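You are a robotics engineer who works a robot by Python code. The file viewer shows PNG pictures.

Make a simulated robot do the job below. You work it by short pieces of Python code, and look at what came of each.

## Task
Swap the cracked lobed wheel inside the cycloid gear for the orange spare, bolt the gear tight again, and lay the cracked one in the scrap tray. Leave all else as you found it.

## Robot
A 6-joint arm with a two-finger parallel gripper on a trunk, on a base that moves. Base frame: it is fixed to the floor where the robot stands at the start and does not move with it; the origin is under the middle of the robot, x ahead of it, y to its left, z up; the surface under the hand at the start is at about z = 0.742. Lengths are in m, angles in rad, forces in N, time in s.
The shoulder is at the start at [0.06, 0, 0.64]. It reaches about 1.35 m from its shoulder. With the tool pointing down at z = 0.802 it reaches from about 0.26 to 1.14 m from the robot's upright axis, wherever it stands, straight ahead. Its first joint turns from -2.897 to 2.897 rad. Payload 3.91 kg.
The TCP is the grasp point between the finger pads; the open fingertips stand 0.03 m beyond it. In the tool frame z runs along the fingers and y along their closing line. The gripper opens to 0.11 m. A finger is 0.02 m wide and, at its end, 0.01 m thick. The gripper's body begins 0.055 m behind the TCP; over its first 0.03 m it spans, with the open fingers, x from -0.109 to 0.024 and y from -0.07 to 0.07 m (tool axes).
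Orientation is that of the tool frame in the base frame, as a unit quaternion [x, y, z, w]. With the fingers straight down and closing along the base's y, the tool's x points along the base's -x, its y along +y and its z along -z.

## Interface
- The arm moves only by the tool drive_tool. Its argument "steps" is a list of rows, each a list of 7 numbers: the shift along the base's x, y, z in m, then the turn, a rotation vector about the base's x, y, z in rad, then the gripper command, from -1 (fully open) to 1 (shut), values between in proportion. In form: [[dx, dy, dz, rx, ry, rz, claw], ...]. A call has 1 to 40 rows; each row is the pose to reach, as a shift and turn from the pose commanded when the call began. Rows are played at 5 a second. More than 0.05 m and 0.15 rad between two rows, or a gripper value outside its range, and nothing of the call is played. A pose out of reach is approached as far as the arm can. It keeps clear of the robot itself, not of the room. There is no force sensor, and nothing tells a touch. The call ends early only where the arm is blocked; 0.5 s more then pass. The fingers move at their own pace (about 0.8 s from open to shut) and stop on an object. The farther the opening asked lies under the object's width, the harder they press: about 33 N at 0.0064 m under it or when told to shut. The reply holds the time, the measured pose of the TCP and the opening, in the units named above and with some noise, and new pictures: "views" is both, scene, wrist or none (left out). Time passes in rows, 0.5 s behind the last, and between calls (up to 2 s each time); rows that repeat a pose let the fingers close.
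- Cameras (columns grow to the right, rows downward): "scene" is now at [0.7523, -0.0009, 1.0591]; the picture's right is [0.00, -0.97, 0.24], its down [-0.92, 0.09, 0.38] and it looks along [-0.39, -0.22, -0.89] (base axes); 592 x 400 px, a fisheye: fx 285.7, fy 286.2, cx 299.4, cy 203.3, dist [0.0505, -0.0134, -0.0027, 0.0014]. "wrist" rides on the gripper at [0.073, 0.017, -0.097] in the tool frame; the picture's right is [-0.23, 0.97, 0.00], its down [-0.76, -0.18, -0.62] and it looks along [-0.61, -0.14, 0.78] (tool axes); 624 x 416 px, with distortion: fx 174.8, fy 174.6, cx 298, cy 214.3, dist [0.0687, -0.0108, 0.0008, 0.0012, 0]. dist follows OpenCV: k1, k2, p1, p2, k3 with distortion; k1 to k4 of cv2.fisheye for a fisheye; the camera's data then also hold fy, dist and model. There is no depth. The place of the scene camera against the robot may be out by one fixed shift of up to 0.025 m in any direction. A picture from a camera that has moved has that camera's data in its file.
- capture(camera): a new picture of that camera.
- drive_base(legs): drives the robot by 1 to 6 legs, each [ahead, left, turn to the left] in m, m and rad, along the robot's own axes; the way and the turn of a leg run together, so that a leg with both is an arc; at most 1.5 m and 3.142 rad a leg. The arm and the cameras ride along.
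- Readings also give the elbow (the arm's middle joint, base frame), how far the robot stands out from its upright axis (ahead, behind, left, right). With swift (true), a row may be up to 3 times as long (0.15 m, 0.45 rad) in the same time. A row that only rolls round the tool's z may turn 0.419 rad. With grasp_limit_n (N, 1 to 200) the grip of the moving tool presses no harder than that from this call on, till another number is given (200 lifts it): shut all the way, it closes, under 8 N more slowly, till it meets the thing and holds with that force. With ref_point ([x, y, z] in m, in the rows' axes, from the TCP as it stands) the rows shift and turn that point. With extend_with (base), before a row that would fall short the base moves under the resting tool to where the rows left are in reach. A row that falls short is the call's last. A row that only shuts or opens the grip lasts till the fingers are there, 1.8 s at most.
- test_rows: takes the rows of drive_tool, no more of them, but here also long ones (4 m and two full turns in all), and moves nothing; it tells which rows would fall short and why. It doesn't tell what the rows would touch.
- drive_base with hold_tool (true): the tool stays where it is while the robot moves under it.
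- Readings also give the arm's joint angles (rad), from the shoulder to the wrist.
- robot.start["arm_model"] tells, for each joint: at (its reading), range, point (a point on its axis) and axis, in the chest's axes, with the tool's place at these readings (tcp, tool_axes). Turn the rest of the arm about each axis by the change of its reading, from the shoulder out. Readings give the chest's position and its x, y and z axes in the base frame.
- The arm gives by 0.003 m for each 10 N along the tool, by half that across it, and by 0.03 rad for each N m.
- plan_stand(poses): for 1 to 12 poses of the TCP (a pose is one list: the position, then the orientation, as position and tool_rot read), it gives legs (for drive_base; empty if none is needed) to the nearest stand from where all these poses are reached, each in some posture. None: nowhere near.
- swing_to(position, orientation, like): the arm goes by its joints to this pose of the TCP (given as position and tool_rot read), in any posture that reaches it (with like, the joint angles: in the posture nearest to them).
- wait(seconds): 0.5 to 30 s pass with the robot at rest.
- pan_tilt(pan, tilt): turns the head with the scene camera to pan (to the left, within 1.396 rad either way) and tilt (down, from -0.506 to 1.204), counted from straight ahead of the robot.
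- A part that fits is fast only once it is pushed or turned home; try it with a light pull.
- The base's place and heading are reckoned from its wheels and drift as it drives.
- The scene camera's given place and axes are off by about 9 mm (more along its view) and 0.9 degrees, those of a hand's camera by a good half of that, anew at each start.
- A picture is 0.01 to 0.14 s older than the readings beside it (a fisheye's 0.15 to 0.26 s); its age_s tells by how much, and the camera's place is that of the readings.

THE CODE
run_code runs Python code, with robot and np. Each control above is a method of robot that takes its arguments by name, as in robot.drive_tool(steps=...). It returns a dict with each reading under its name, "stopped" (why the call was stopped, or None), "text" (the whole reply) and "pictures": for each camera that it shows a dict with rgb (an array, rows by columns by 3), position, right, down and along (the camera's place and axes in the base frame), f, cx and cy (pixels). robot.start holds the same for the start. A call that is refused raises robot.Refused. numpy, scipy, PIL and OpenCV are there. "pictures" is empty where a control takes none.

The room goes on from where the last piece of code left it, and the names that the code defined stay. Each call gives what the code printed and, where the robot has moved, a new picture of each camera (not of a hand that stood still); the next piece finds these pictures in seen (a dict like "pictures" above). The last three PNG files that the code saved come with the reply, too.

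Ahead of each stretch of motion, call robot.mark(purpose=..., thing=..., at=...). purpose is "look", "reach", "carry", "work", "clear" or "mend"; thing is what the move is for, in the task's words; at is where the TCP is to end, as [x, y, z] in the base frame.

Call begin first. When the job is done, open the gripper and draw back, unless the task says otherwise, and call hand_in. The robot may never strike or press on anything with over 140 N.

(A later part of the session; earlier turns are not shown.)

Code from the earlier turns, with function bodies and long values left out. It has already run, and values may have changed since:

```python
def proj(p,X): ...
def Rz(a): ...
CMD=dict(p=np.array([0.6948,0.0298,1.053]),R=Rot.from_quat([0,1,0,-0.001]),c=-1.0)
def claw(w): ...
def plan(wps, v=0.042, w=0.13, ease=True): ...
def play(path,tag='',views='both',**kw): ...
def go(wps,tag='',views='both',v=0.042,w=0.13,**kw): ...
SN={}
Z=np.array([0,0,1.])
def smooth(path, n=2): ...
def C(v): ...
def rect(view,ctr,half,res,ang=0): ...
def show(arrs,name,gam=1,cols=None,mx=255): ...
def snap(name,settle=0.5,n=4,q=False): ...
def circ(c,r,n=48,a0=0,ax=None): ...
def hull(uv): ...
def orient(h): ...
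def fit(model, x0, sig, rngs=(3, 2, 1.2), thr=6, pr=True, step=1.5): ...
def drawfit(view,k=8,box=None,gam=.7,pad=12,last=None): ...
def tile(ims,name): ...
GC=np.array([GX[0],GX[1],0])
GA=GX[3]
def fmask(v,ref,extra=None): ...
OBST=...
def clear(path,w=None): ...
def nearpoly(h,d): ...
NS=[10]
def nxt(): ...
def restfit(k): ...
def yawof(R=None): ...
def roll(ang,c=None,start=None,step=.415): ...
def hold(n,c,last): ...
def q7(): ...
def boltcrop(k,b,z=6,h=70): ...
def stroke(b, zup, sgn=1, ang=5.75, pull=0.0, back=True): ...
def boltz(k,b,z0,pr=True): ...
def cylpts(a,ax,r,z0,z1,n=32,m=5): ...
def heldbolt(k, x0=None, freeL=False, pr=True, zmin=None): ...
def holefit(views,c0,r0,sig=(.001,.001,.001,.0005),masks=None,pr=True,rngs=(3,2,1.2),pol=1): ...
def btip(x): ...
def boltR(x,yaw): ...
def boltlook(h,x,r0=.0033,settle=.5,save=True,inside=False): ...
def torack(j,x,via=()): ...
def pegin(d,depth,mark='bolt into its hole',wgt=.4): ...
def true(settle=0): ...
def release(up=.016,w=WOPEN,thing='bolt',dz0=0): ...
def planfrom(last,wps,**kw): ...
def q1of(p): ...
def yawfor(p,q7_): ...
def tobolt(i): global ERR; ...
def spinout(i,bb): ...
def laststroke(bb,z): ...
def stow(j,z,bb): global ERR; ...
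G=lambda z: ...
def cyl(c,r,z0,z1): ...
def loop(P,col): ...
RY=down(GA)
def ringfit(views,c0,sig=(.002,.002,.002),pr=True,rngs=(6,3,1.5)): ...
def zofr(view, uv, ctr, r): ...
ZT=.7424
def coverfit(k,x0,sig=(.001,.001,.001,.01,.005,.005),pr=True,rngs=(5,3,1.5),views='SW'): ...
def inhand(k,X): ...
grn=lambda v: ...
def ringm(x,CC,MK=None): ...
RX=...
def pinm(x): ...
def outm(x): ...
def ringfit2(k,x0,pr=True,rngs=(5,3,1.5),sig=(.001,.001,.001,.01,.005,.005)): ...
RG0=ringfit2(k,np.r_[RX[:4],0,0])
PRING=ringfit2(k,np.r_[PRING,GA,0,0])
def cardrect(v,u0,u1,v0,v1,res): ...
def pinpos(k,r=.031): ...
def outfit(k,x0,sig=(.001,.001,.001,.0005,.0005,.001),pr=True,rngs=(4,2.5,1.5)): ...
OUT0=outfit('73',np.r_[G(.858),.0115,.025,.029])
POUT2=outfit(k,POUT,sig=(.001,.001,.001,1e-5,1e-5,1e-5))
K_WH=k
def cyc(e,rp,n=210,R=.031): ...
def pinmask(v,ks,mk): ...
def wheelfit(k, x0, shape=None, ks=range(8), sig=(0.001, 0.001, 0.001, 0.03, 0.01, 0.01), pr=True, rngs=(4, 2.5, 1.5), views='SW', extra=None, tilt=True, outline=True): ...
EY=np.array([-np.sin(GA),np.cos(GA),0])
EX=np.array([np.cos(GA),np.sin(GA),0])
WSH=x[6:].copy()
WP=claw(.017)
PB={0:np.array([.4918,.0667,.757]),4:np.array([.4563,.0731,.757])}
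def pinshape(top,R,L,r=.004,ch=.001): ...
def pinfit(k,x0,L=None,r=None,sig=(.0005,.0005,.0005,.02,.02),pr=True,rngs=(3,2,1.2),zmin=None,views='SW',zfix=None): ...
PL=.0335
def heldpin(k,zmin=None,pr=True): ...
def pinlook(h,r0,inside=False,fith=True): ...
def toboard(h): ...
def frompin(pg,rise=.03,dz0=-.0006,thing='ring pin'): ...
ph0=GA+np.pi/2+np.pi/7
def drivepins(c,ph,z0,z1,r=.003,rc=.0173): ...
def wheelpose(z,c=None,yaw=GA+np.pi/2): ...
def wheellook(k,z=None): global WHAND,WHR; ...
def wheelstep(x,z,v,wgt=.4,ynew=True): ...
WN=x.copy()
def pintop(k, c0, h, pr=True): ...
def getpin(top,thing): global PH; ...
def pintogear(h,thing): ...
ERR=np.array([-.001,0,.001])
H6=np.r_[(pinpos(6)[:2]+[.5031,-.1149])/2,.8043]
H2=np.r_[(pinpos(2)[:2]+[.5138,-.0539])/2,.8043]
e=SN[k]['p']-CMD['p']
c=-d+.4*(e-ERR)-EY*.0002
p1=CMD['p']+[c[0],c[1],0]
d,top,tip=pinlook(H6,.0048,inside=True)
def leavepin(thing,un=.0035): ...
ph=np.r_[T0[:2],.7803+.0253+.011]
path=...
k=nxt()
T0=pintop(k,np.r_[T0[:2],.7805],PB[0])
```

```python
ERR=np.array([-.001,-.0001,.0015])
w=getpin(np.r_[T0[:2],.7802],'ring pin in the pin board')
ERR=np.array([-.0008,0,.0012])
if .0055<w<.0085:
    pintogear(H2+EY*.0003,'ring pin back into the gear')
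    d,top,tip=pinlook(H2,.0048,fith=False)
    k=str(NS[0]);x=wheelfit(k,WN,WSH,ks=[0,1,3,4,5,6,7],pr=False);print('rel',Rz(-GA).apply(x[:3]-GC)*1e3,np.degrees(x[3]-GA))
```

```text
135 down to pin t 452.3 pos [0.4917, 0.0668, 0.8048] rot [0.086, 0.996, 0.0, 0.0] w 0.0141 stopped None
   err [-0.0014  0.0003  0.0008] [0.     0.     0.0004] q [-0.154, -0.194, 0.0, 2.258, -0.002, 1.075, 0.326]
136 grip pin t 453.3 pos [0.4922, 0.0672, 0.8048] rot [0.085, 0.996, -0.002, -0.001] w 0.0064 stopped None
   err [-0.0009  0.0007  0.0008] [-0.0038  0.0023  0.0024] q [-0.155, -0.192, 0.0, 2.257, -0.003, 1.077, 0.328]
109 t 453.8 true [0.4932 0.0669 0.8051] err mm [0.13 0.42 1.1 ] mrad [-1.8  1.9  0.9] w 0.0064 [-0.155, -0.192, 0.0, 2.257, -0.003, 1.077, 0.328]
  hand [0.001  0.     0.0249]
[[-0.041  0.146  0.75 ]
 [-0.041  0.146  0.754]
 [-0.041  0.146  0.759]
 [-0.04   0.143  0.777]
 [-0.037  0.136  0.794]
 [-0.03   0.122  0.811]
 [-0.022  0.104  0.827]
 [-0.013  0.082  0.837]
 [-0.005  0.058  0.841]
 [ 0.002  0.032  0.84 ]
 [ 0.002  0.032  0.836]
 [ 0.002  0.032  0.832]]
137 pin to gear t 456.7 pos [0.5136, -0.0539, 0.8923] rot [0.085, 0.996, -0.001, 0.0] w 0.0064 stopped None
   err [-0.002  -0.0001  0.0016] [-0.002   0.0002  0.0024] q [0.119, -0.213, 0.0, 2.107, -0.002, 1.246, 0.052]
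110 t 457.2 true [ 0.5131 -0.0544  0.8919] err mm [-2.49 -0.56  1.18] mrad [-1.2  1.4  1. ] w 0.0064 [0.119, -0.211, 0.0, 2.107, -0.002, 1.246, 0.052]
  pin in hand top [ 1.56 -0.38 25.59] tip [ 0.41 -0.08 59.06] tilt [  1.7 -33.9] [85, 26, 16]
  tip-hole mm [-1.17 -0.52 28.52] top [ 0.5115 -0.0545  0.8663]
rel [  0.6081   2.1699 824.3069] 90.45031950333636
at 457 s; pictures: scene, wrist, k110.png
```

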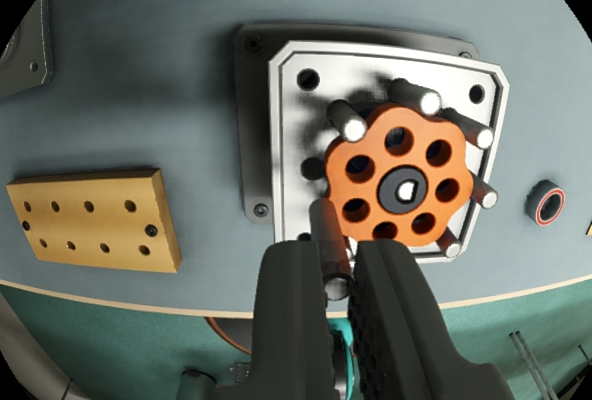

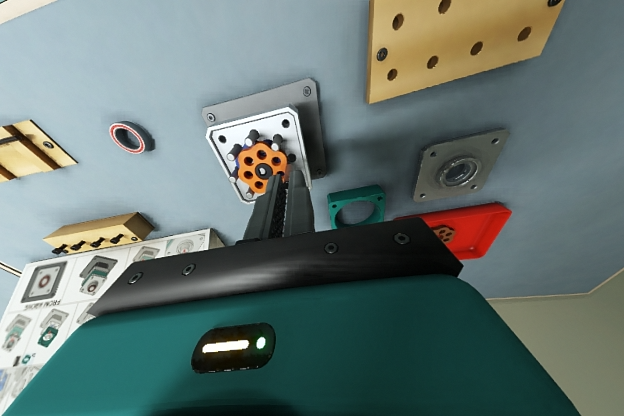

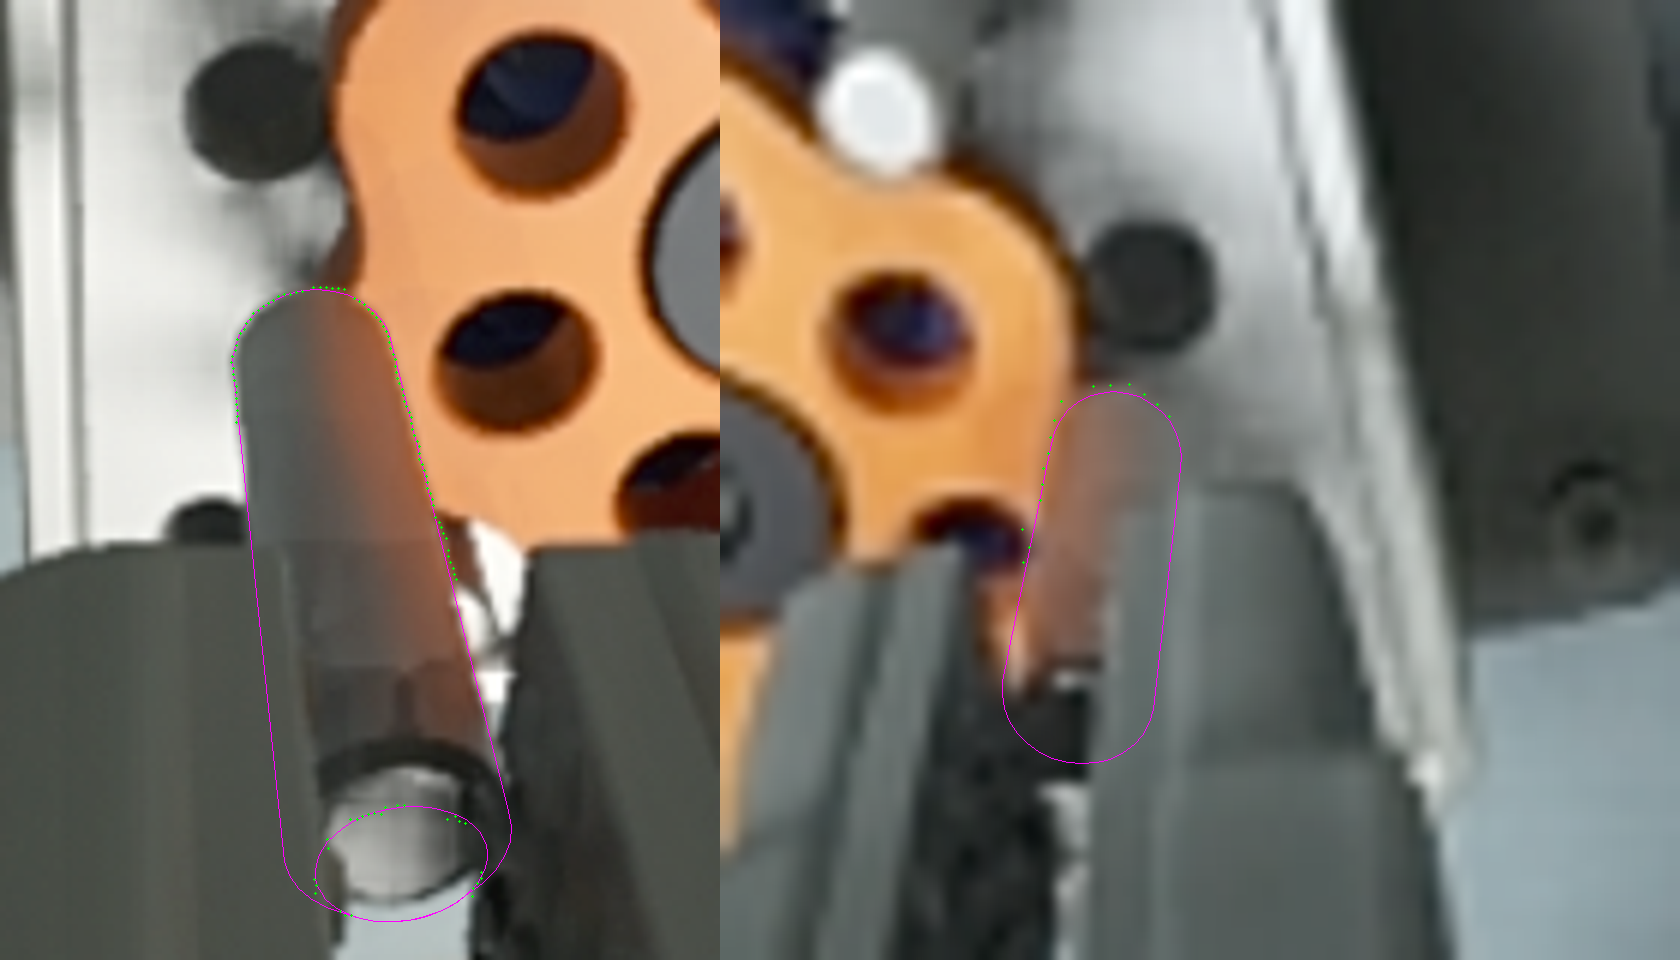

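```python
k=str(NS[0]);PH=dict(top=np.array([.0005,-.0002,.026]),tip=np.array([.0006,0,.026+PL]))
top,tip=heldpin(k);PH=dict(top=inhand(k,top),tip=inhand(k,tip));d=tip-H2;print(d*1e3)
tile([drawfit('S'+k,6,(270,150,390,310)),drawfit('W'+k,16,(265,140,325,200))],'a.png')
ERR=np.array([-.0012,-.0001,.0012])
e=SN[k]['p']-CMD['p'];c=-d+.5*(e-ERR)+EY*.0004;p1=CMD['p']+[c[0],c[1],0];print(c)
if abs(PH['top'][0]-PH['tip'][0])<.0008:
    go([(p1-Z*.005,RY,1,.005),(p1+Z*(c[2]+.002),RY,1,.003)],'pin down',views=None)
    d,top,tip=pinlook(H2,.0048,fith=False)
```

```text
pin in hand top [ 0.43 -0.3  26.05] tip [ 0.77 -0.11 59.55] tilt [ 6.2 10.7] [86, 45, 17]
[-1.5282 -0.4854 28.0416]
[ 0.001   0.0006 -0.0281]
138 pin down t 459.5 pos [0.5149, -0.053, 0.8673] rot [0.085, 0.996, -0.001, 0.0] w 0.0064 stopped None
   err [-0.0017  0.0002  0.0026] [-0.002   0.0002  0.0024] q [0.117, -0.195, 0.0, 2.142, -0.002, 1.194, 0.056]
111 t 460.0 true [ 0.516  -0.0538  0.866 ] err mm [-0.54 -0.61  1.33] mrad [-1.2  1.4  1. ] w 0.0064 [0.117, -0.195, 0.0, 2.142, -0.002, 1.194, 0.056]
  pin in hand top [ 0.66 -0.74 26.23] tip [ 0.71 -0.05 59.72] tilt [19.4 -0.5] [59, 55, 12]
  tip-hole mm [1.44 0.16 1.96] top [ 0.5152 -0.0545  0.8398]
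at 460 s; pictures: scene, wrist, a.png, k111.png
```

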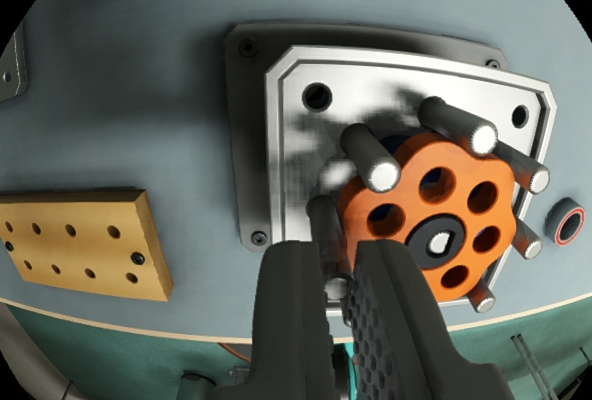

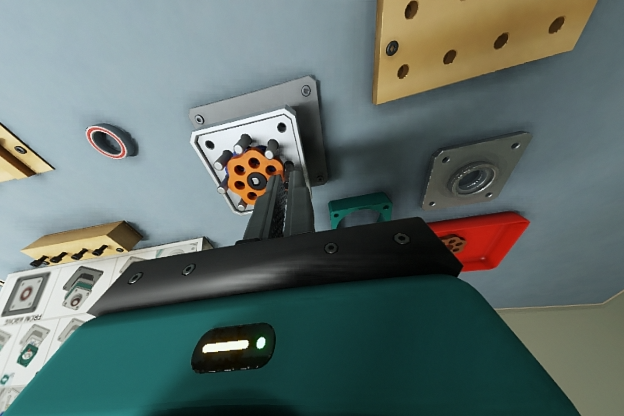

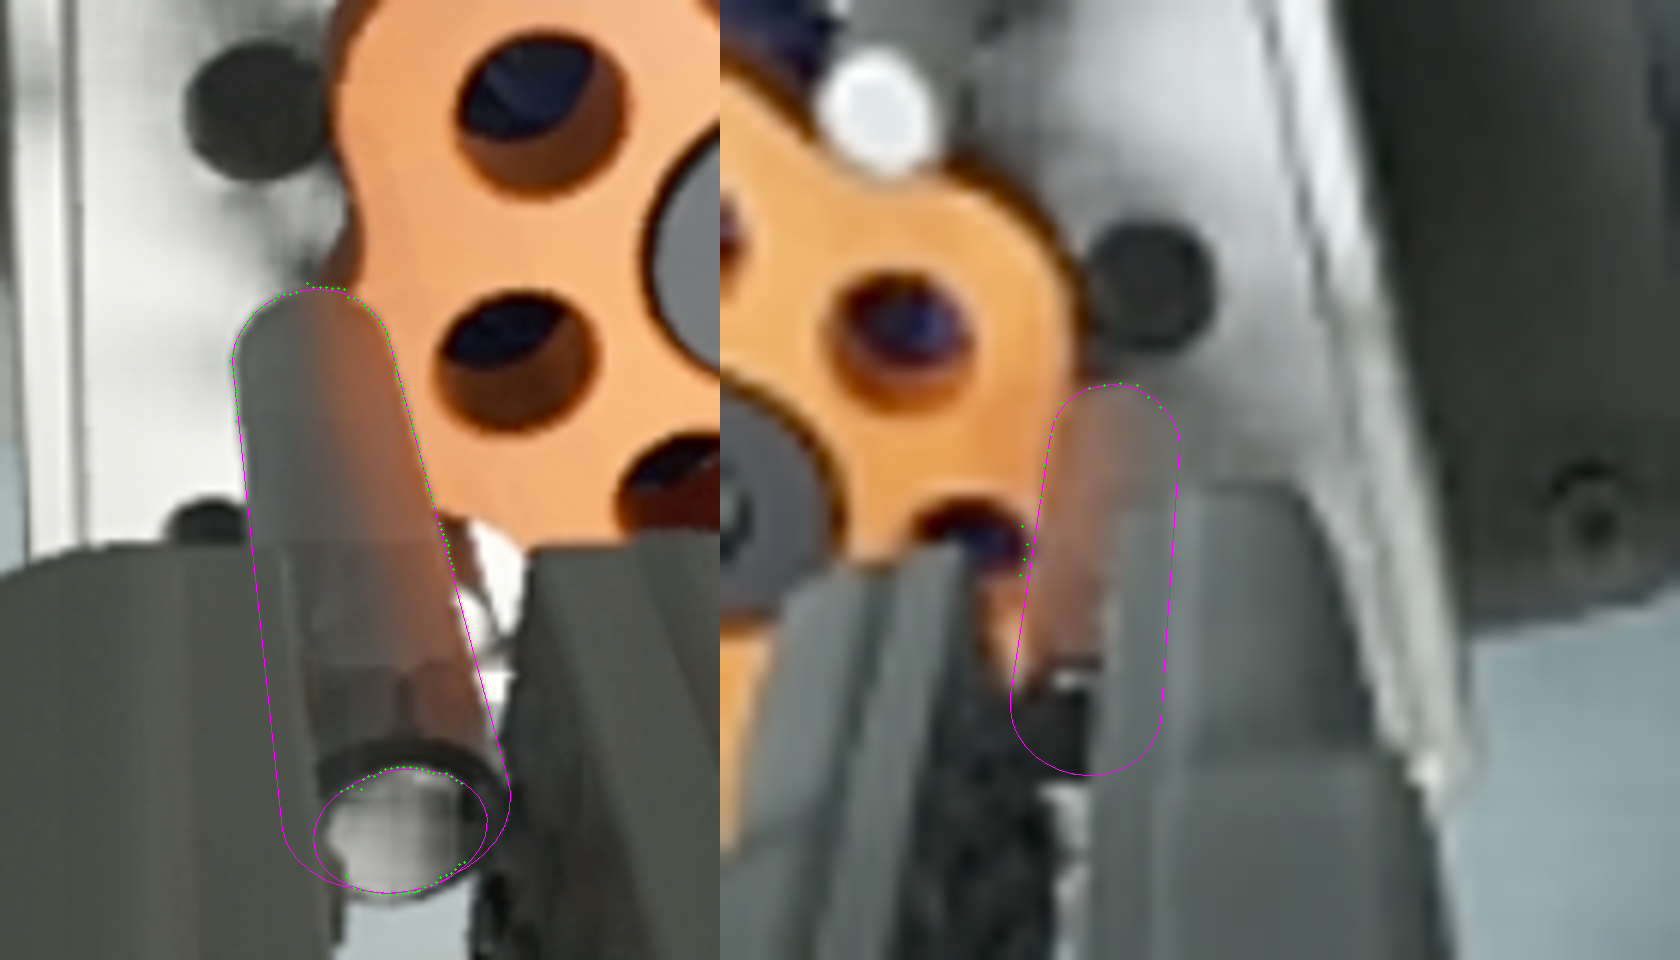

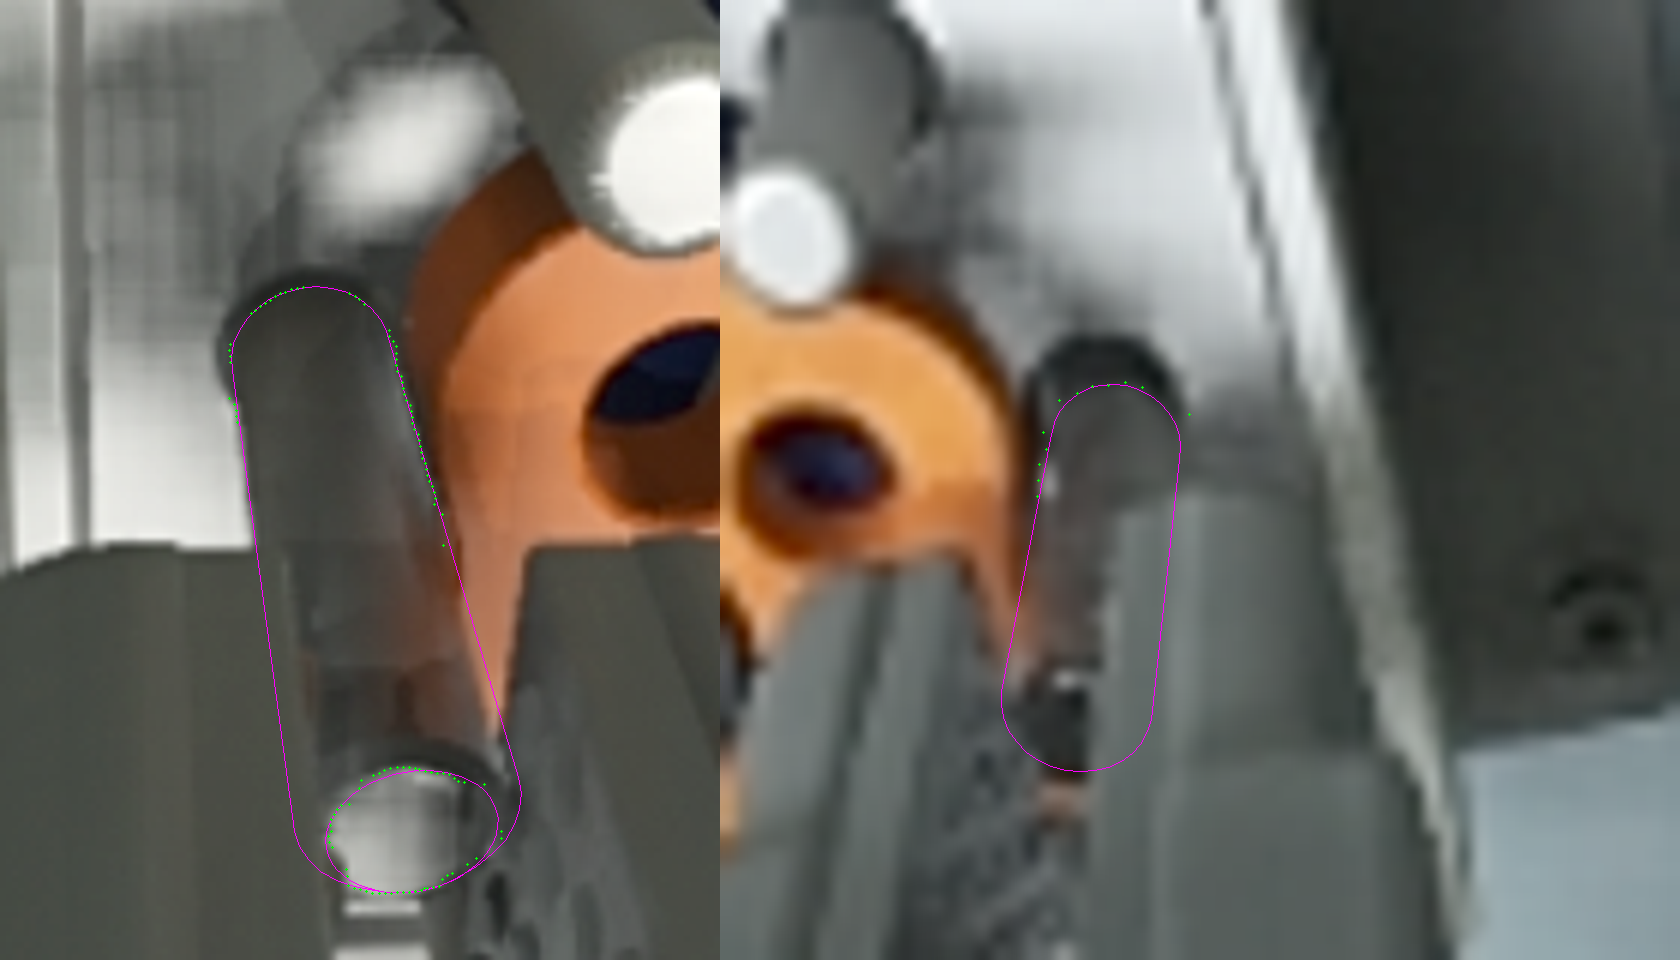

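```python
pegin(d,.008+.0034,mark='ring pin back into the gear',wgt=.7)
d,top,tip=pinlook(H2,.0048,inside=True)
```

```text
139 enter t 462.2 pos [0.5138, -0.0539, 0.8552] rot [0.085, 0.996, -0.002, 0.0] w 0.0064 stopped None
   err [-0.0018 -0.0002  0.0038] [-0.004   0.0003  0.0024] q [0.117, -0.19, 0.0, 2.157, -0.003, 1.173, 0.056]
112 t 462.7 true [ 0.5154 -0.0538  0.8555] err mm [-0.16 -0.09  4.1 ] mrad [-1.7  1.4  0.8] w 0.0064 [0.117, -0.188, 0.0, 2.157, -0.003, 1.173, 0.056]
  pin in hand top [ 0.55 -0.8  26.21] tip [ 1.78 -0.1  59.68] tilt [25.2 33.9] [20, 49, 4]
  tip-hole mm [-0.21  0.27 -8.5 ] top [ 0.5147 -0.0545  0.8293]
at 463 s; pictures: scene, wrist, k112.png
```

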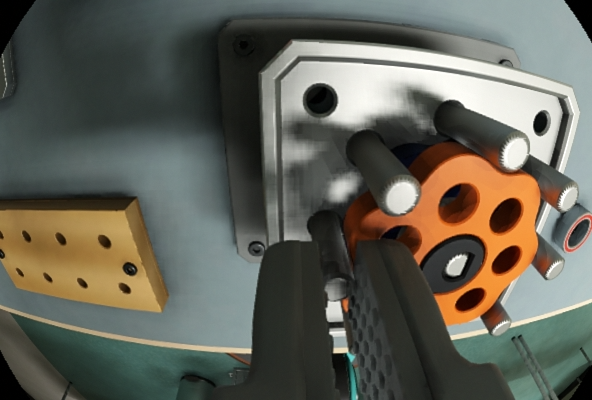

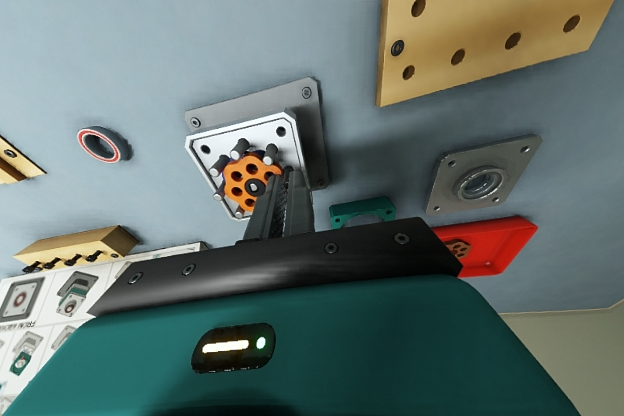

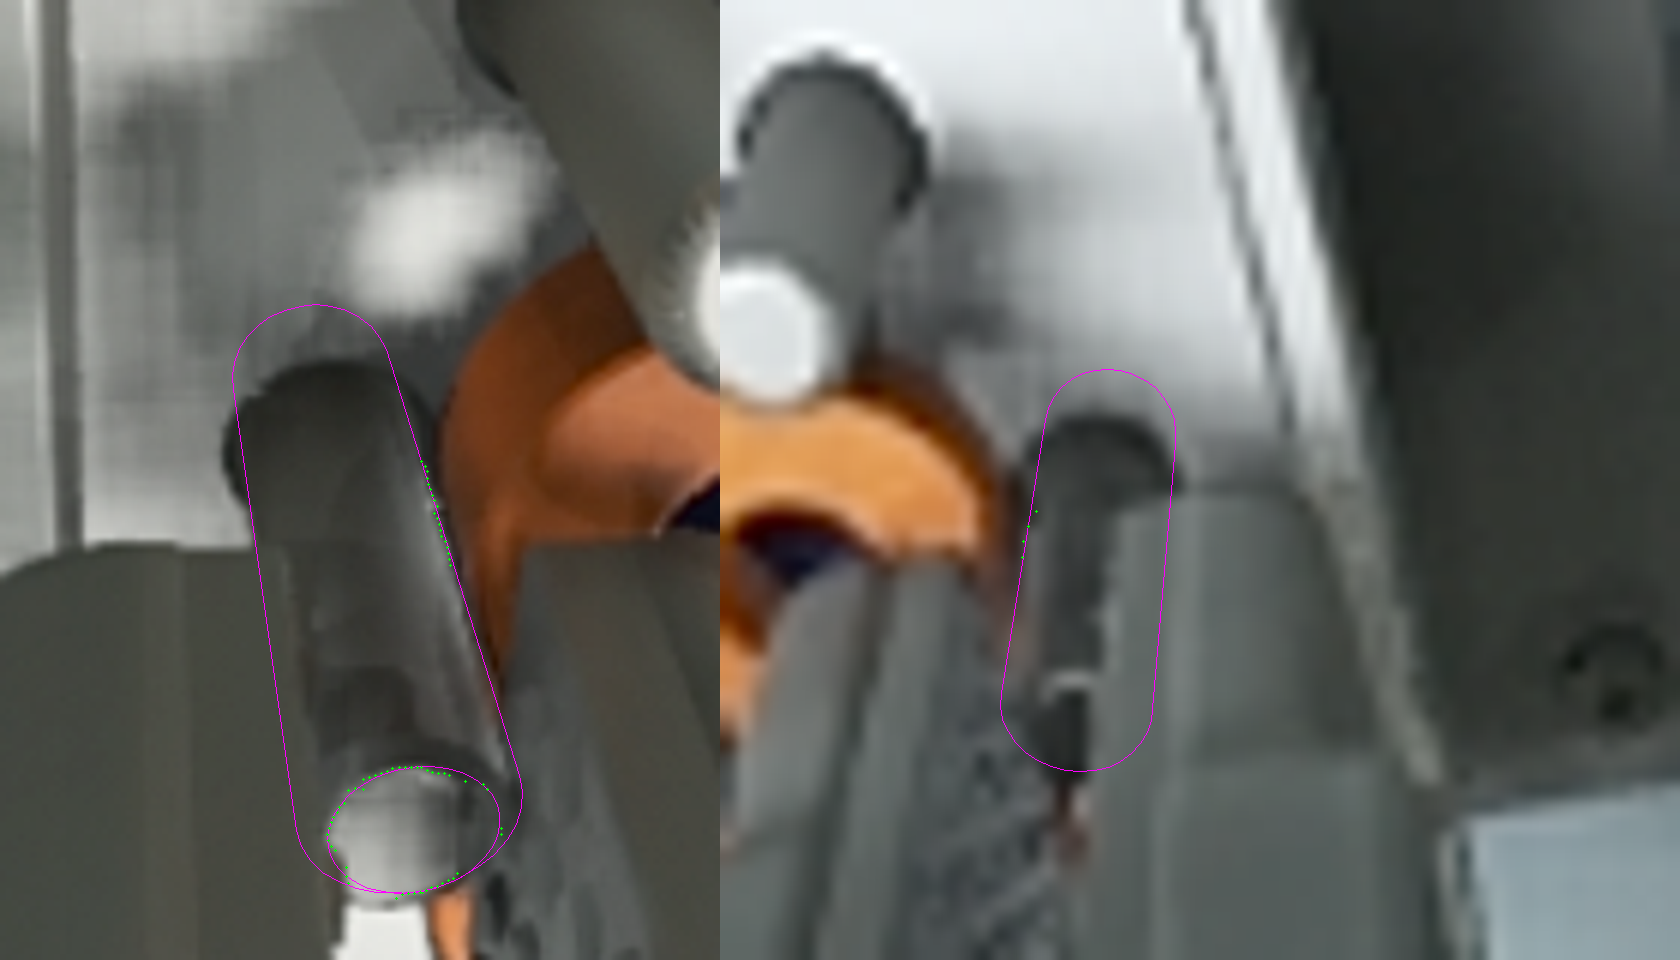

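```python
CMD_=CMD['p'].copy();p0=CMD['p']+Z*.0028-[.0007,0,0];robot.mark(purpose='clear',thing='ring pin',at=list(p0+Z*.02))
play([(p0,RY,1),(p0,RY,1),(p0,RY,claw(.011)),(p0,RY,WP),(p0+Z*.005,RY,WP),(p0+Z*.02,RY,WP)],'release pin',views=None)
OBST.pop('p0')
k=nxt();snap(k,.5);K_PINS=k
x=wheelfit(k,WN,WSH,pr=False);print('rel',Rz(-GA).apply(x[:3]-GC)*1e3,np.degrees(x[3]-GA));WN=x.copy()
for i in (1,2,3,5,6): holefit(['S'+k,'W'+k],pinpos(i)+Z*.830,.0029,pol=-1,rngs=(2.5,1.5,1))
show([rect('S'+k,G(.830),.04,.0001,GA),rect('S'+K_WH,G(.830),.04,.0001,GA)],'a.png',.7)
ph=np.r_[POUT2[:2],.832];WO=claw(.038)
robot.mark(purpose='reach',thing='output shaft of the gear',at=list(ph-Z*.027))
path=smooth(plan([(CMD['p']+[.05,-.028,.008],RY,claw(.028)),(ph+[-.025,.014,.03],RY,WO),(ph-ERR,RY,WO,.02)],v=.04),2);clear(path)
r=play(path,'to output',views=None)
k=nxt();snap(k,.5)
x=outfit(k,POUT2,sig=(.001,.001,.001,1e-5,1e-5,1e-5));POUT3=x.copy();print(POUT2)
```

```text
140 release pin t 464.8 pos [0.5136, -0.0538, 0.8745] rot [0.086, 0.996, 0.0, 0.001] w 0.0175 stopped None
   err [-0.0013 -0.0001  0.0003] [-0.0002 -0.002   0.0004] q [0.12, -0.204, 0.0, 2.131, 0.002, 1.211, 0.051]
113 t 465.3 true [ 0.5138 -0.0542  0.8753] err mm [-1.05 -0.47  1.1 ] mrad [1.9 0.7 0.9] w 0.0175 [0.12, -0.202, 0.0, 2.131, 0.002, 1.213, 0.051]
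rel [  0.583    2.0305 824.3486] 90.34498962057835
  hole [ 0.5334 -0.0672  0.829   0.0029] shift [-0.35 -0.43 -0.96] sd [0.06 0.04 0.16 0.02] [66, 15]
  hole [ 0.5132 -0.0538  0.8291  0.003 ] shift [-0.57  0.23 -0.87] sd [0.09 0.04 0.12 0.03] [52, 15]
  hole [ 0.4905 -0.0594  0.8295  0.0031] shift [-0.13 -0.19 -0.51] sd [0.08 0.05 0.08 0.03] [52, 24]
  hole [ 0.4829 -0.1025  0.8296  0.0031] shift [-0.14 -0.07 -0.44] sd [0.09 0.08 0.08 0.03] [45, 23]
  hole [ 0.5029 -0.1151  0.8297  0.0032] shift [-0.23 -0.02 -0.32] sd [0.09 0.1  0.1  0.02] [50, 20]
{('fingers', 'hub'): 24, ('fingers', 'pins'): 17, ('fingers', 'out'): 8}
141 to output t 467.5 pos [0.665, -0.141, 0.8322] rot [0.087, 0.996, 0.001, 0.002] w 0.0383 stopped None
   err [-0.0019  0.001   0.0014] [ 0.0016 -0.0042 -0.0016] q [0.232, 0.094, 0.0, 1.908, 0.005, 1.134, -0.061]
114 t 468.0 true [ 0.6669 -0.1418  0.8315] err mm [-0.05  0.16  0.69] mrad [ 4. -4.  0.] w 0.0383 [0.232, 0.094, 0.0, 1.908, 0.005, 1.133, -0.061]
n [156, 220, 26, 68] med 0.2464407268549414 
 x [ 0.6658 -0.142   0.7936  0.012   0.0248  0.0269] 
 sd [0.0237 0.0097 0.0355 0.0086 0.0112 0.0106]
[ 0.6657 -0.1421  0.7935  0.012   0.0248  0.0269]
at 468 s; pictures: scene, wrist, a.png
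```

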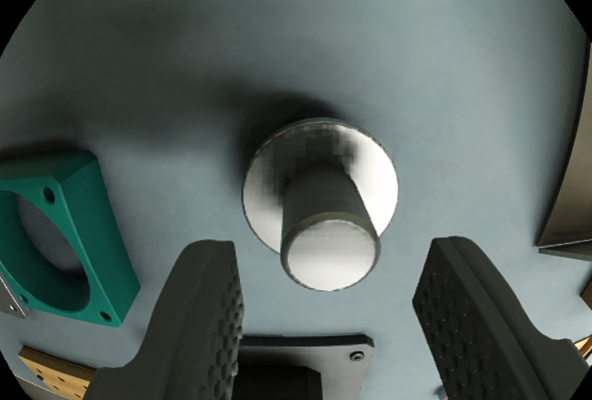

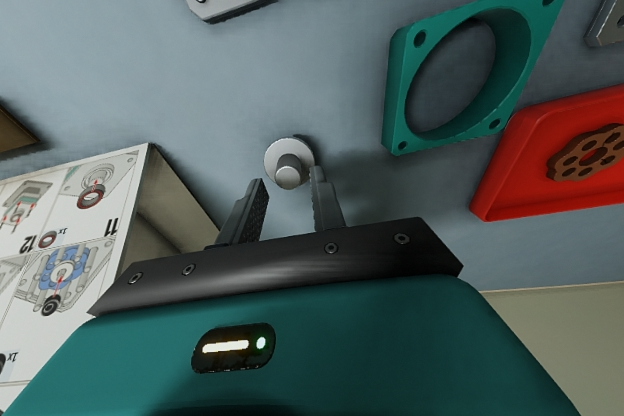

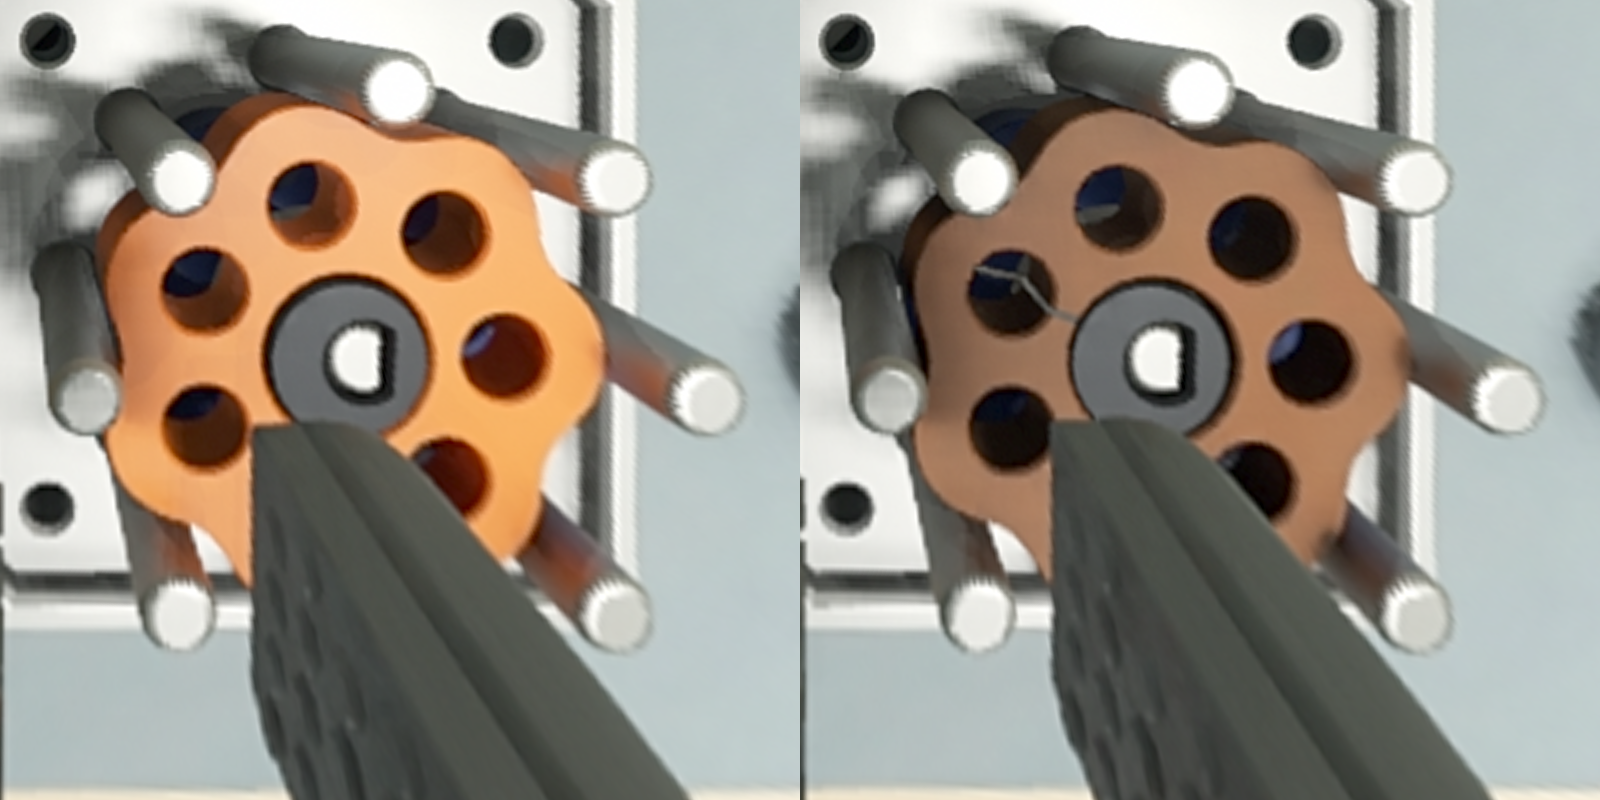

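```python
OC=np.r_[POUT3[:2],0]
vs=['W94','S94','W95','S95','S96','S97','S98','W96']
def dpins(x,v,c):
    # side edges of the pins nearest to the camera, below the flange
    M=[];cp=np.array(c['position']);u=(cp-OC)*[1,1,0];u/=np.linalg.norm(u)
    fl=hull(proj(c,np.vstack([circ(OC+Z*(ZT+.025),.0255),circ(OC+Z*(ZT+.020),.0255)])))
    for a in ph0+np.arange(7)*2*np.pi/7:
        if np.cos(a)*u[0]+np.sin(a)*u[1]<.55: continue
        q=OC+[x[1],x[2],0]+x[3]*np.array([np.cos(a+x[0]),np.sin(a+x[0]),0])
        M.append(dict(view=v,uv=orient(hull(proj(c,np.vstack([circ(q+Z*(ZT+.0003),x[4],24),circ(q+Z*(ZT+.02),x[4],24)])))),pol=-1,thr=2,mask=MKS[v]))
    return M
CCs={v:C(v) for v in vs};MKS={}
for v,c in CCs.items():
    fl=hull(proj(c,np.vstack([circ(OC+Z*(ZT+.025),.0255),circ(OC+Z*(ZT+.020),.0255)])));MKS[v]=fmask(v,OC+Z*.75,nearpoly(fl,2))
x=fit(lambda x:sum([dpins(x,v,c) for v,c in CCs.items()],[]),[0,0,0,.0173,.0025],[.03,.0002,.0002,.0002,.0002],rngs=(2.5,1.5),step=1.);print(np.degrees(x[0]))
tile([drawfit('W94',7,(50,0,120,70)),drawfit('S94',7,(435,335,505,400)),drawfit('S97',6,(400,340,490,400))],'a.png')
for v in ('W94','S94','S96','S97','W95'):
    y=fit(lambda x:dpins(np.r_[x[0],0,0,.0173,x[1]],v,CCs[v]),[0,.0025],[.03,.0002],rngs=(2.5,1.5),step=1.,pr=False);print(v,np.degrees(y[0]),y[1],np.degrees(fit.sd[0]))
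```

```text
n [36, 45, 0, 13, 51, 54, 26, 0, 0, 0, 49, 49, 19, 0, 6, 0, 5, 15, 29] med 0.3030048687544347 
 x [-0.0087  0.0002  0.      0.0174  0.0024] 
 sd [4.1834 0.0622 0.0558 0.0311 0.0125]
-0.4983109832752682
W94 -1.1117654312638399 0.0024225262758160435 0.09088705716091147
S94 0.15651921235799598 0.002536214413300106 0.15482582579805623
S96 0.027433513480996655 0.0024578593510483776 0.0826683053252768
S97 -0.22832802047313455 0.00245056950662145 0.2662082789750233
W95 -1.5806182264614645 0.002352322853050931 0.08228300280215108
at 468 s; pictures: a.png
```

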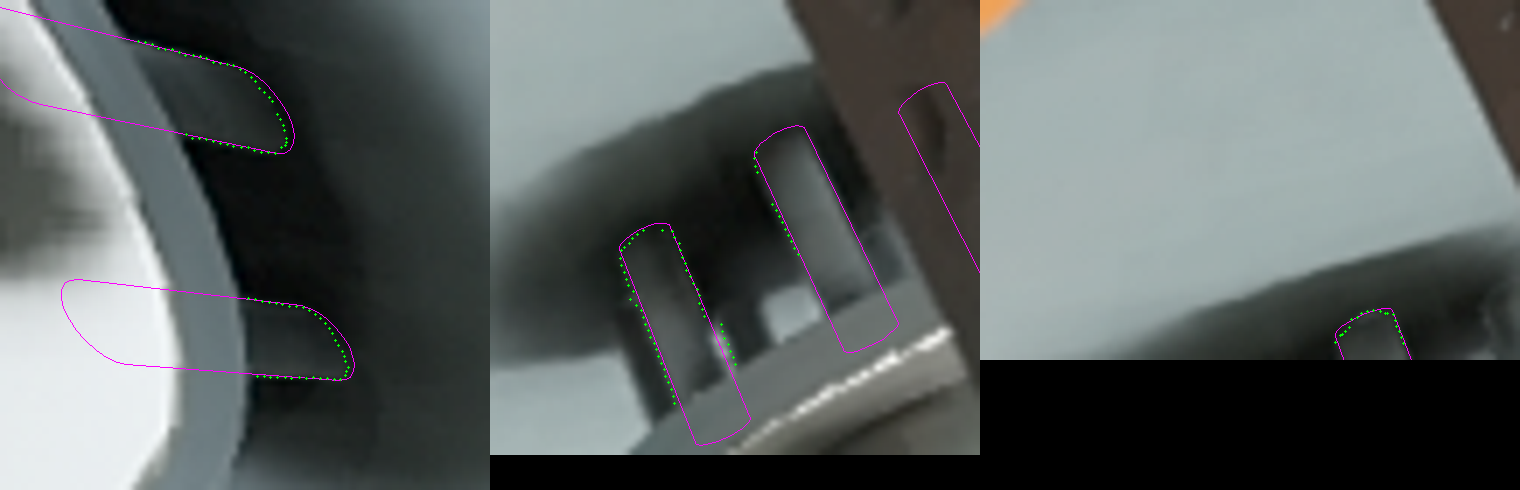

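```python
E=np.array([-.0007,-.0003,.001]);pg=OC+Z*.8046
robot.mark(purpose='reach',thing='output shaft of the gear',at=list(pg))
go([(pg+Z*.008-E,RY,WO,.02),(pg-E,RY,claw(.032),.008)],'down to output',views=None)
p0=CMD['p'].copy();play([(p0,RY,claw(.0265)),(p0,RY,1)],'grip output',views=None,grasp_limit_n=200)
k=nxt();snap(k,.5);KO=k
x=outfit(k,np.r_[OC[:2],.7944,.012,.025,.0269],sig=(.001,.001,.001,1e-5,1e-5,1e-5),pr=False);OH=inhand(k,x[:3]);print(x,OH)
OYAW=SN[k]['R']
for o in('out','outf'): OBST.pop(o)
ERR=np.array([-.0009,0,.0012])
OT=GC+EX*.0004+EY*.0010
pt=OT+Z*(.8275+.0251+.0269)-RY.apply(OH);print(pt)
robot.mark(purpose='carry',thing='output shaft of the gear',at=list(pt-Z*.0225))
path=plan([(p0+Z*.012,None,1,.006)])
path+=planfrom(path[-1],[(p0+[-.005,.002,.06],None,1,.025),([.61,-.12,.912],RY,1,.04),(pt+[.02,-.007,.02],RY,1,.04),(pt+Z*.012-ERR,RY,1,.025)])
path=path[:2]+smooth(path,2)[2:];path+=planfrom(path[-1],[(pt-ERR,RY,1,.006)]);print(np.array([np.r_[Rz(-GA).apply(q[0]-GC)[:2],q[0][2]-.0623] for q in path]).round(3))
r=play(path,'output to gear',views=None)
def outlook():
    global OH
    k=nxt();snap(k,.5);x=outfit(k,np.r_[SN[k]['p']+SN[k]['R'].apply(OH),.012,.025,.0269],sig=(.001,.001,.001,1e-5,1e-5,1e-5),pr=False)
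    ft=x[:3]-Z*x[5];h=inhand(k,ft);b=SN[k]['p']+SN[k]['R'].apply(h+[0,0,.0251])
    print('  flange top in hand',(h*1e3).round(2),'flange z',ft[2].round(5),'pin ends rel',(Rz(-GA).apply(b-GC)*1e3).round(2),'dyaw',np.degrees((SN[k]['R']*OYAW.inv()).as_rotvec()).round(2));return b
b=outlook()
```

```text
142 down to output t 469.0 pos [0.6651, -0.1438, 0.8052] rot [0.086, 0.996, 0.001, 0.001] w 0.0323 stopped None
   err [-0.0014 -0.0021  0.0016] [ 0.0018 -0.0022  0.0004] q [0.234, 0.108, 0.0, 1.941, 0.005, 1.087, -0.065]
143 grip output t 470.2 pos [0.6651, -0.1436, 0.805] rot [0.086, 0.996, 0.0, 0.001] w 0.0232 stopped None
   err [-0.0014 -0.0019  0.0014] [-0.0002 -0.002   0.0004] q [0.232, 0.11, 0.0, 1.941, 0.002, 1.087, -0.061]
115 t 470.7 true [ 0.6652 -0.1429  0.8051] err mm [-1.21 -1.16  1.49] mrad [ 3.  -1.6  0.5] w 0.0232 [0.234, 0.11, 0.0, 1.941, 0.003, 1.087, -0.063]
[ 0.6657 -0.1426  0.7944  0.012   0.025   0.027 ] [-0.0004  0.0003  0.0107]
[ 0.5086 -0.0839  0.8902]
[[ 0.165 -0.029  0.747]
 [ 0.165 -0.029  0.753]
 [ 0.16  -0.028  0.778]
 [ 0.149 -0.026  0.801]
 [ 0.13  -0.022  0.822]
 [ 0.105 -0.018  0.838]
 [ 0.078 -0.013  0.846]
 [ 0.05  -0.008  0.847]
 [ 0.025 -0.003  0.844]
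 [ 0.001  0.001  0.839]
 [ 0.001  0.001  0.833]
 [ 0.001  0.001  0.827]]
144 output to gear t 473.6 pos [0.5075, -0.0839, 0.8892] rot [0.086, 0.996, 0.001, 0.0] w 0.0232 stopped None
   err [-0.002   0.      0.0002] [ 0.002  -0.0002  0.0004] q [0.188, -0.211, 0.0, 2.112, 0.002, 1.239, -0.017]
116 t 474.1 true [ 0.5084 -0.0844  0.8891] err mm [-1.06 -0.52  0.1 ] mrad [ 3.1 -0.5  0. ] w 0.0232 [0.188, -0.211, 0.0, 2.112, 0.002, 1.239, -0.016]
  flange top in hand [-0.34  0.2  37.67] flange z 0.85147 pin ends rel [  0.32   0.53 826.37] dyaw [ 0.01  0.07 -0.02]
at 474 s; pictures: scene, wrist
```

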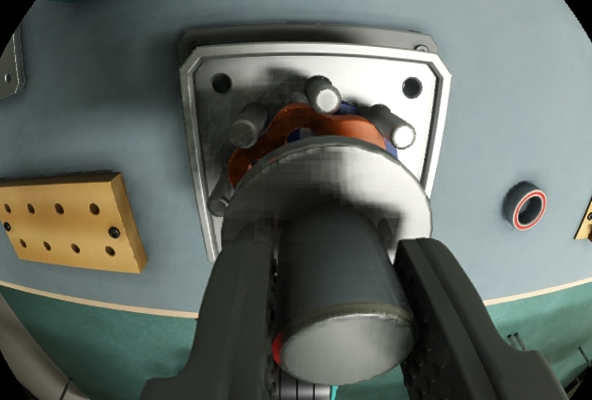

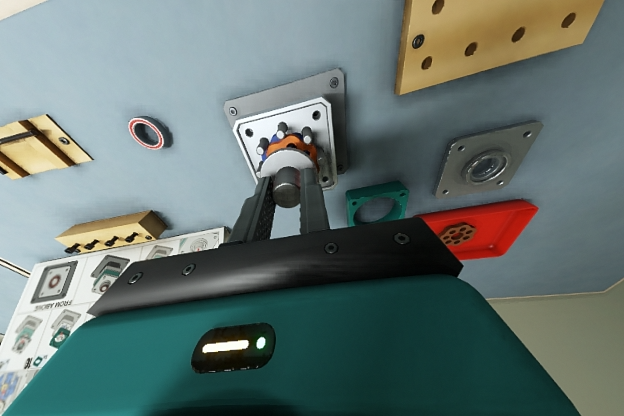

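```python
def gxy(x,y,z): return GC+EX*x*1e-3+EY*y*1e-3+Z*z
k=str(NS[0]);e=SN[k]['p']-CMD['p'];off=CMD['p']-b+.4*(e-ERR)
go([(off+gxy(.4,1.3,.826),RY,1,.003),(off+gxy(.4,1.3,.820),RY,1,.002),(off+gxy(.2,-.1,.8165),RY,1,.002)],'output into orange',views=None)
b=outlook()
```

```text
145 output into orange t 476.0 pos [0.5076, -0.0853, 0.8794] rot [0.086, 0.996, 0.001, 0.0] w 0.0232 stopped None
   err [-0.0016 -0.0006  0.0007] [ 0.002  -0.0002  0.0004] q [0.19, -0.208, 0.0, 2.126, 0.002, 1.222, -0.017]
117 t 476.5 true [ 0.5082 -0.0852  0.8806] err mm [-0.97 -0.51  1.91] mrad [ 3.  -0.5 -0. ] w 0.0232 [0.19, -0.208, 0.0, 2.124, 0.002, 1.222, -0.017]
  flange top in hand [-0.3   0.13 37.64] flange z 0.843 pin ends rel [  0.22  -0.35 817.9 ] dyaw [ 0.    0.07 -0.03]
at 476 s; pictures: scene, wrist
```

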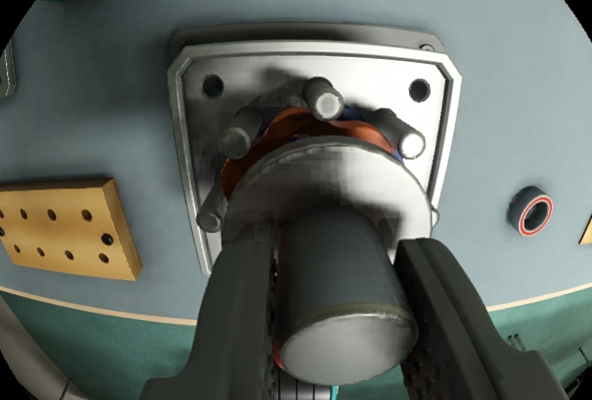

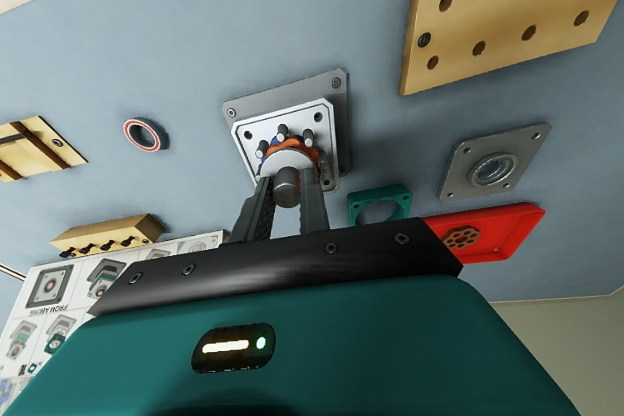

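```python
k=str(NS[0]);e=SN[k]['p']-CMD['p'];off=CMD['p']-b+.4*(e-ERR)
go([(off+gxy(.1,-.35,.8105),RY,1,.0018),(off+gxy(0,-.1,.8033),RY,1,.0025)],'output home',views=None)
b=outlook()
```

```text
146 output home t 478.1 pos [0.5075, -0.0846, 0.8682] rot [0.086, 0.996, 0.001, 0.001] w 0.0232 stopped None
   err [-0.0015  0.      0.0038] [ 0.0018 -0.0022  0.0004] q [0.187, -0.201, 0.0, 2.143, 0.002, 1.196, -0.016]
118 t 478.6 true [ 0.5085 -0.0845  0.8683] err mm [-0.46  0.19  3.87] mrad [ 1.7 -1.5  0.2] w 0.0232 [0.187, -0.201, 0.0, 2.143, 0.002, 1.197, -0.016]
  flange top in hand [-0.25  0.09 37.62] flange z 0.83066 pin ends rel [  0.42   0.35 805.56] dyaw [-0.07  0.01 -0.02]
at 479 s; pictures: scene, wrist
```

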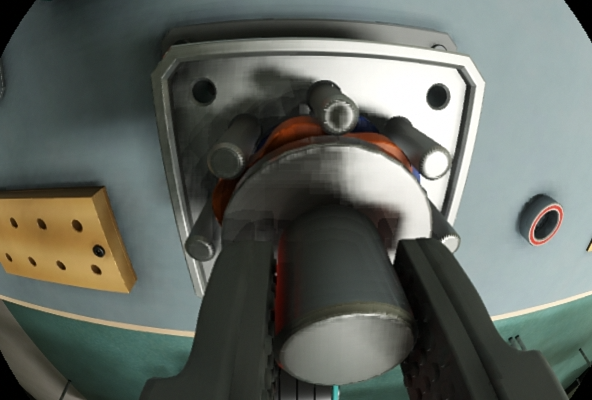

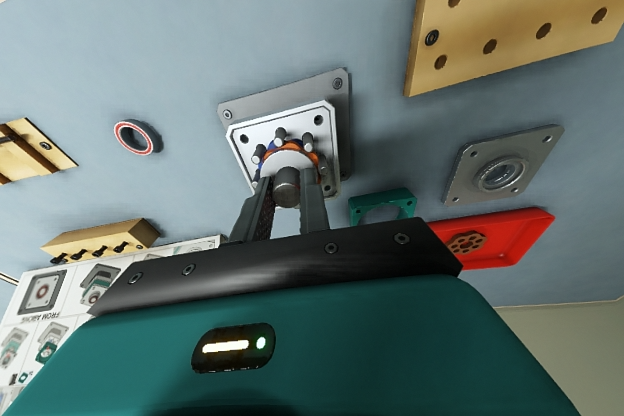

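```python
p0=CMD['p']+Z*.0024-EX*.0004-EY*.0004
robot.mark(purpose='clear',thing='output shaft of the gear',at=list(p0+Z*.037))
play([(p0,RY,1),(p0,RY,1),(p0,RY,claw(.028)),(p0,RY,WO),(p0+Z*.008,RY,WO),(p0+Z*.037,RY,WO)],'release output',views=None)
k=nxt();snap(k,.5);K_OUT2=k
x=outfit(k,OUT0);print('was',OUT0,'flange',x[2]-x[5],OUT0[2]-OUT0[5],Rz(-GA).apply(x[:3]-GC)*1e3)
show([rect('S'+k,G(.83),.045,.0001,GA),rect('S73',G(.83),.045,.0001,GA)],'a.png',.7)
OBST['hub']=(G(.83),Rz(GA),np.array([.0125,.0125,.029]))
print(PRING,RX,RG0)
```

```text
147 release output t 480.6 pos [0.5081, -0.0849, 0.9059] rot [0.086, 0.996, 0.001, 0.0] w 0.0378 stopped None
   err [-0.0004  0.0001  0.0021] [ 0.002  -0.0002  0.0004] q [0.185, -0.218, 0.0, 2.089, 0.002, 1.271, -0.014]
119 t 481.1 true [ 0.5082 -0.0834  0.9049] err mm [-0.31  1.52  1.07] mrad [2.6 0.6 0.2] w 0.0378 [0.185, -0.218, 0.0, 2.089, 0.002, 1.271, -0.014]
n [121, 204, 29, 63] med 0.2619387093761391 
 x [ 0.5087 -0.0847  0.8562  0.0118  0.0249  0.0262] 
 sd [0.0283 0.0129 0.0524 0.0175 0.0175 0.0584]
was [ 0.5082 -0.0849  0.856   0.0118  0.0249  0.0261] flange 0.8299184079636361 0.8299007870209282 [  0.3243  -0.1047 856.1546]
[ 0.6609 -0.0026  0.7693 -0.1728  0.0029  0.0021] [ 0.5084 -0.0846  0.8311 -0.1728  0.0421  0.0041  0.0365  0.0037] [ 0.5084 -0.0845  0.8315 -0.1728 -0.0053 -0.0001]
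at 481 s; pictures: scene, wrist, a.png
```

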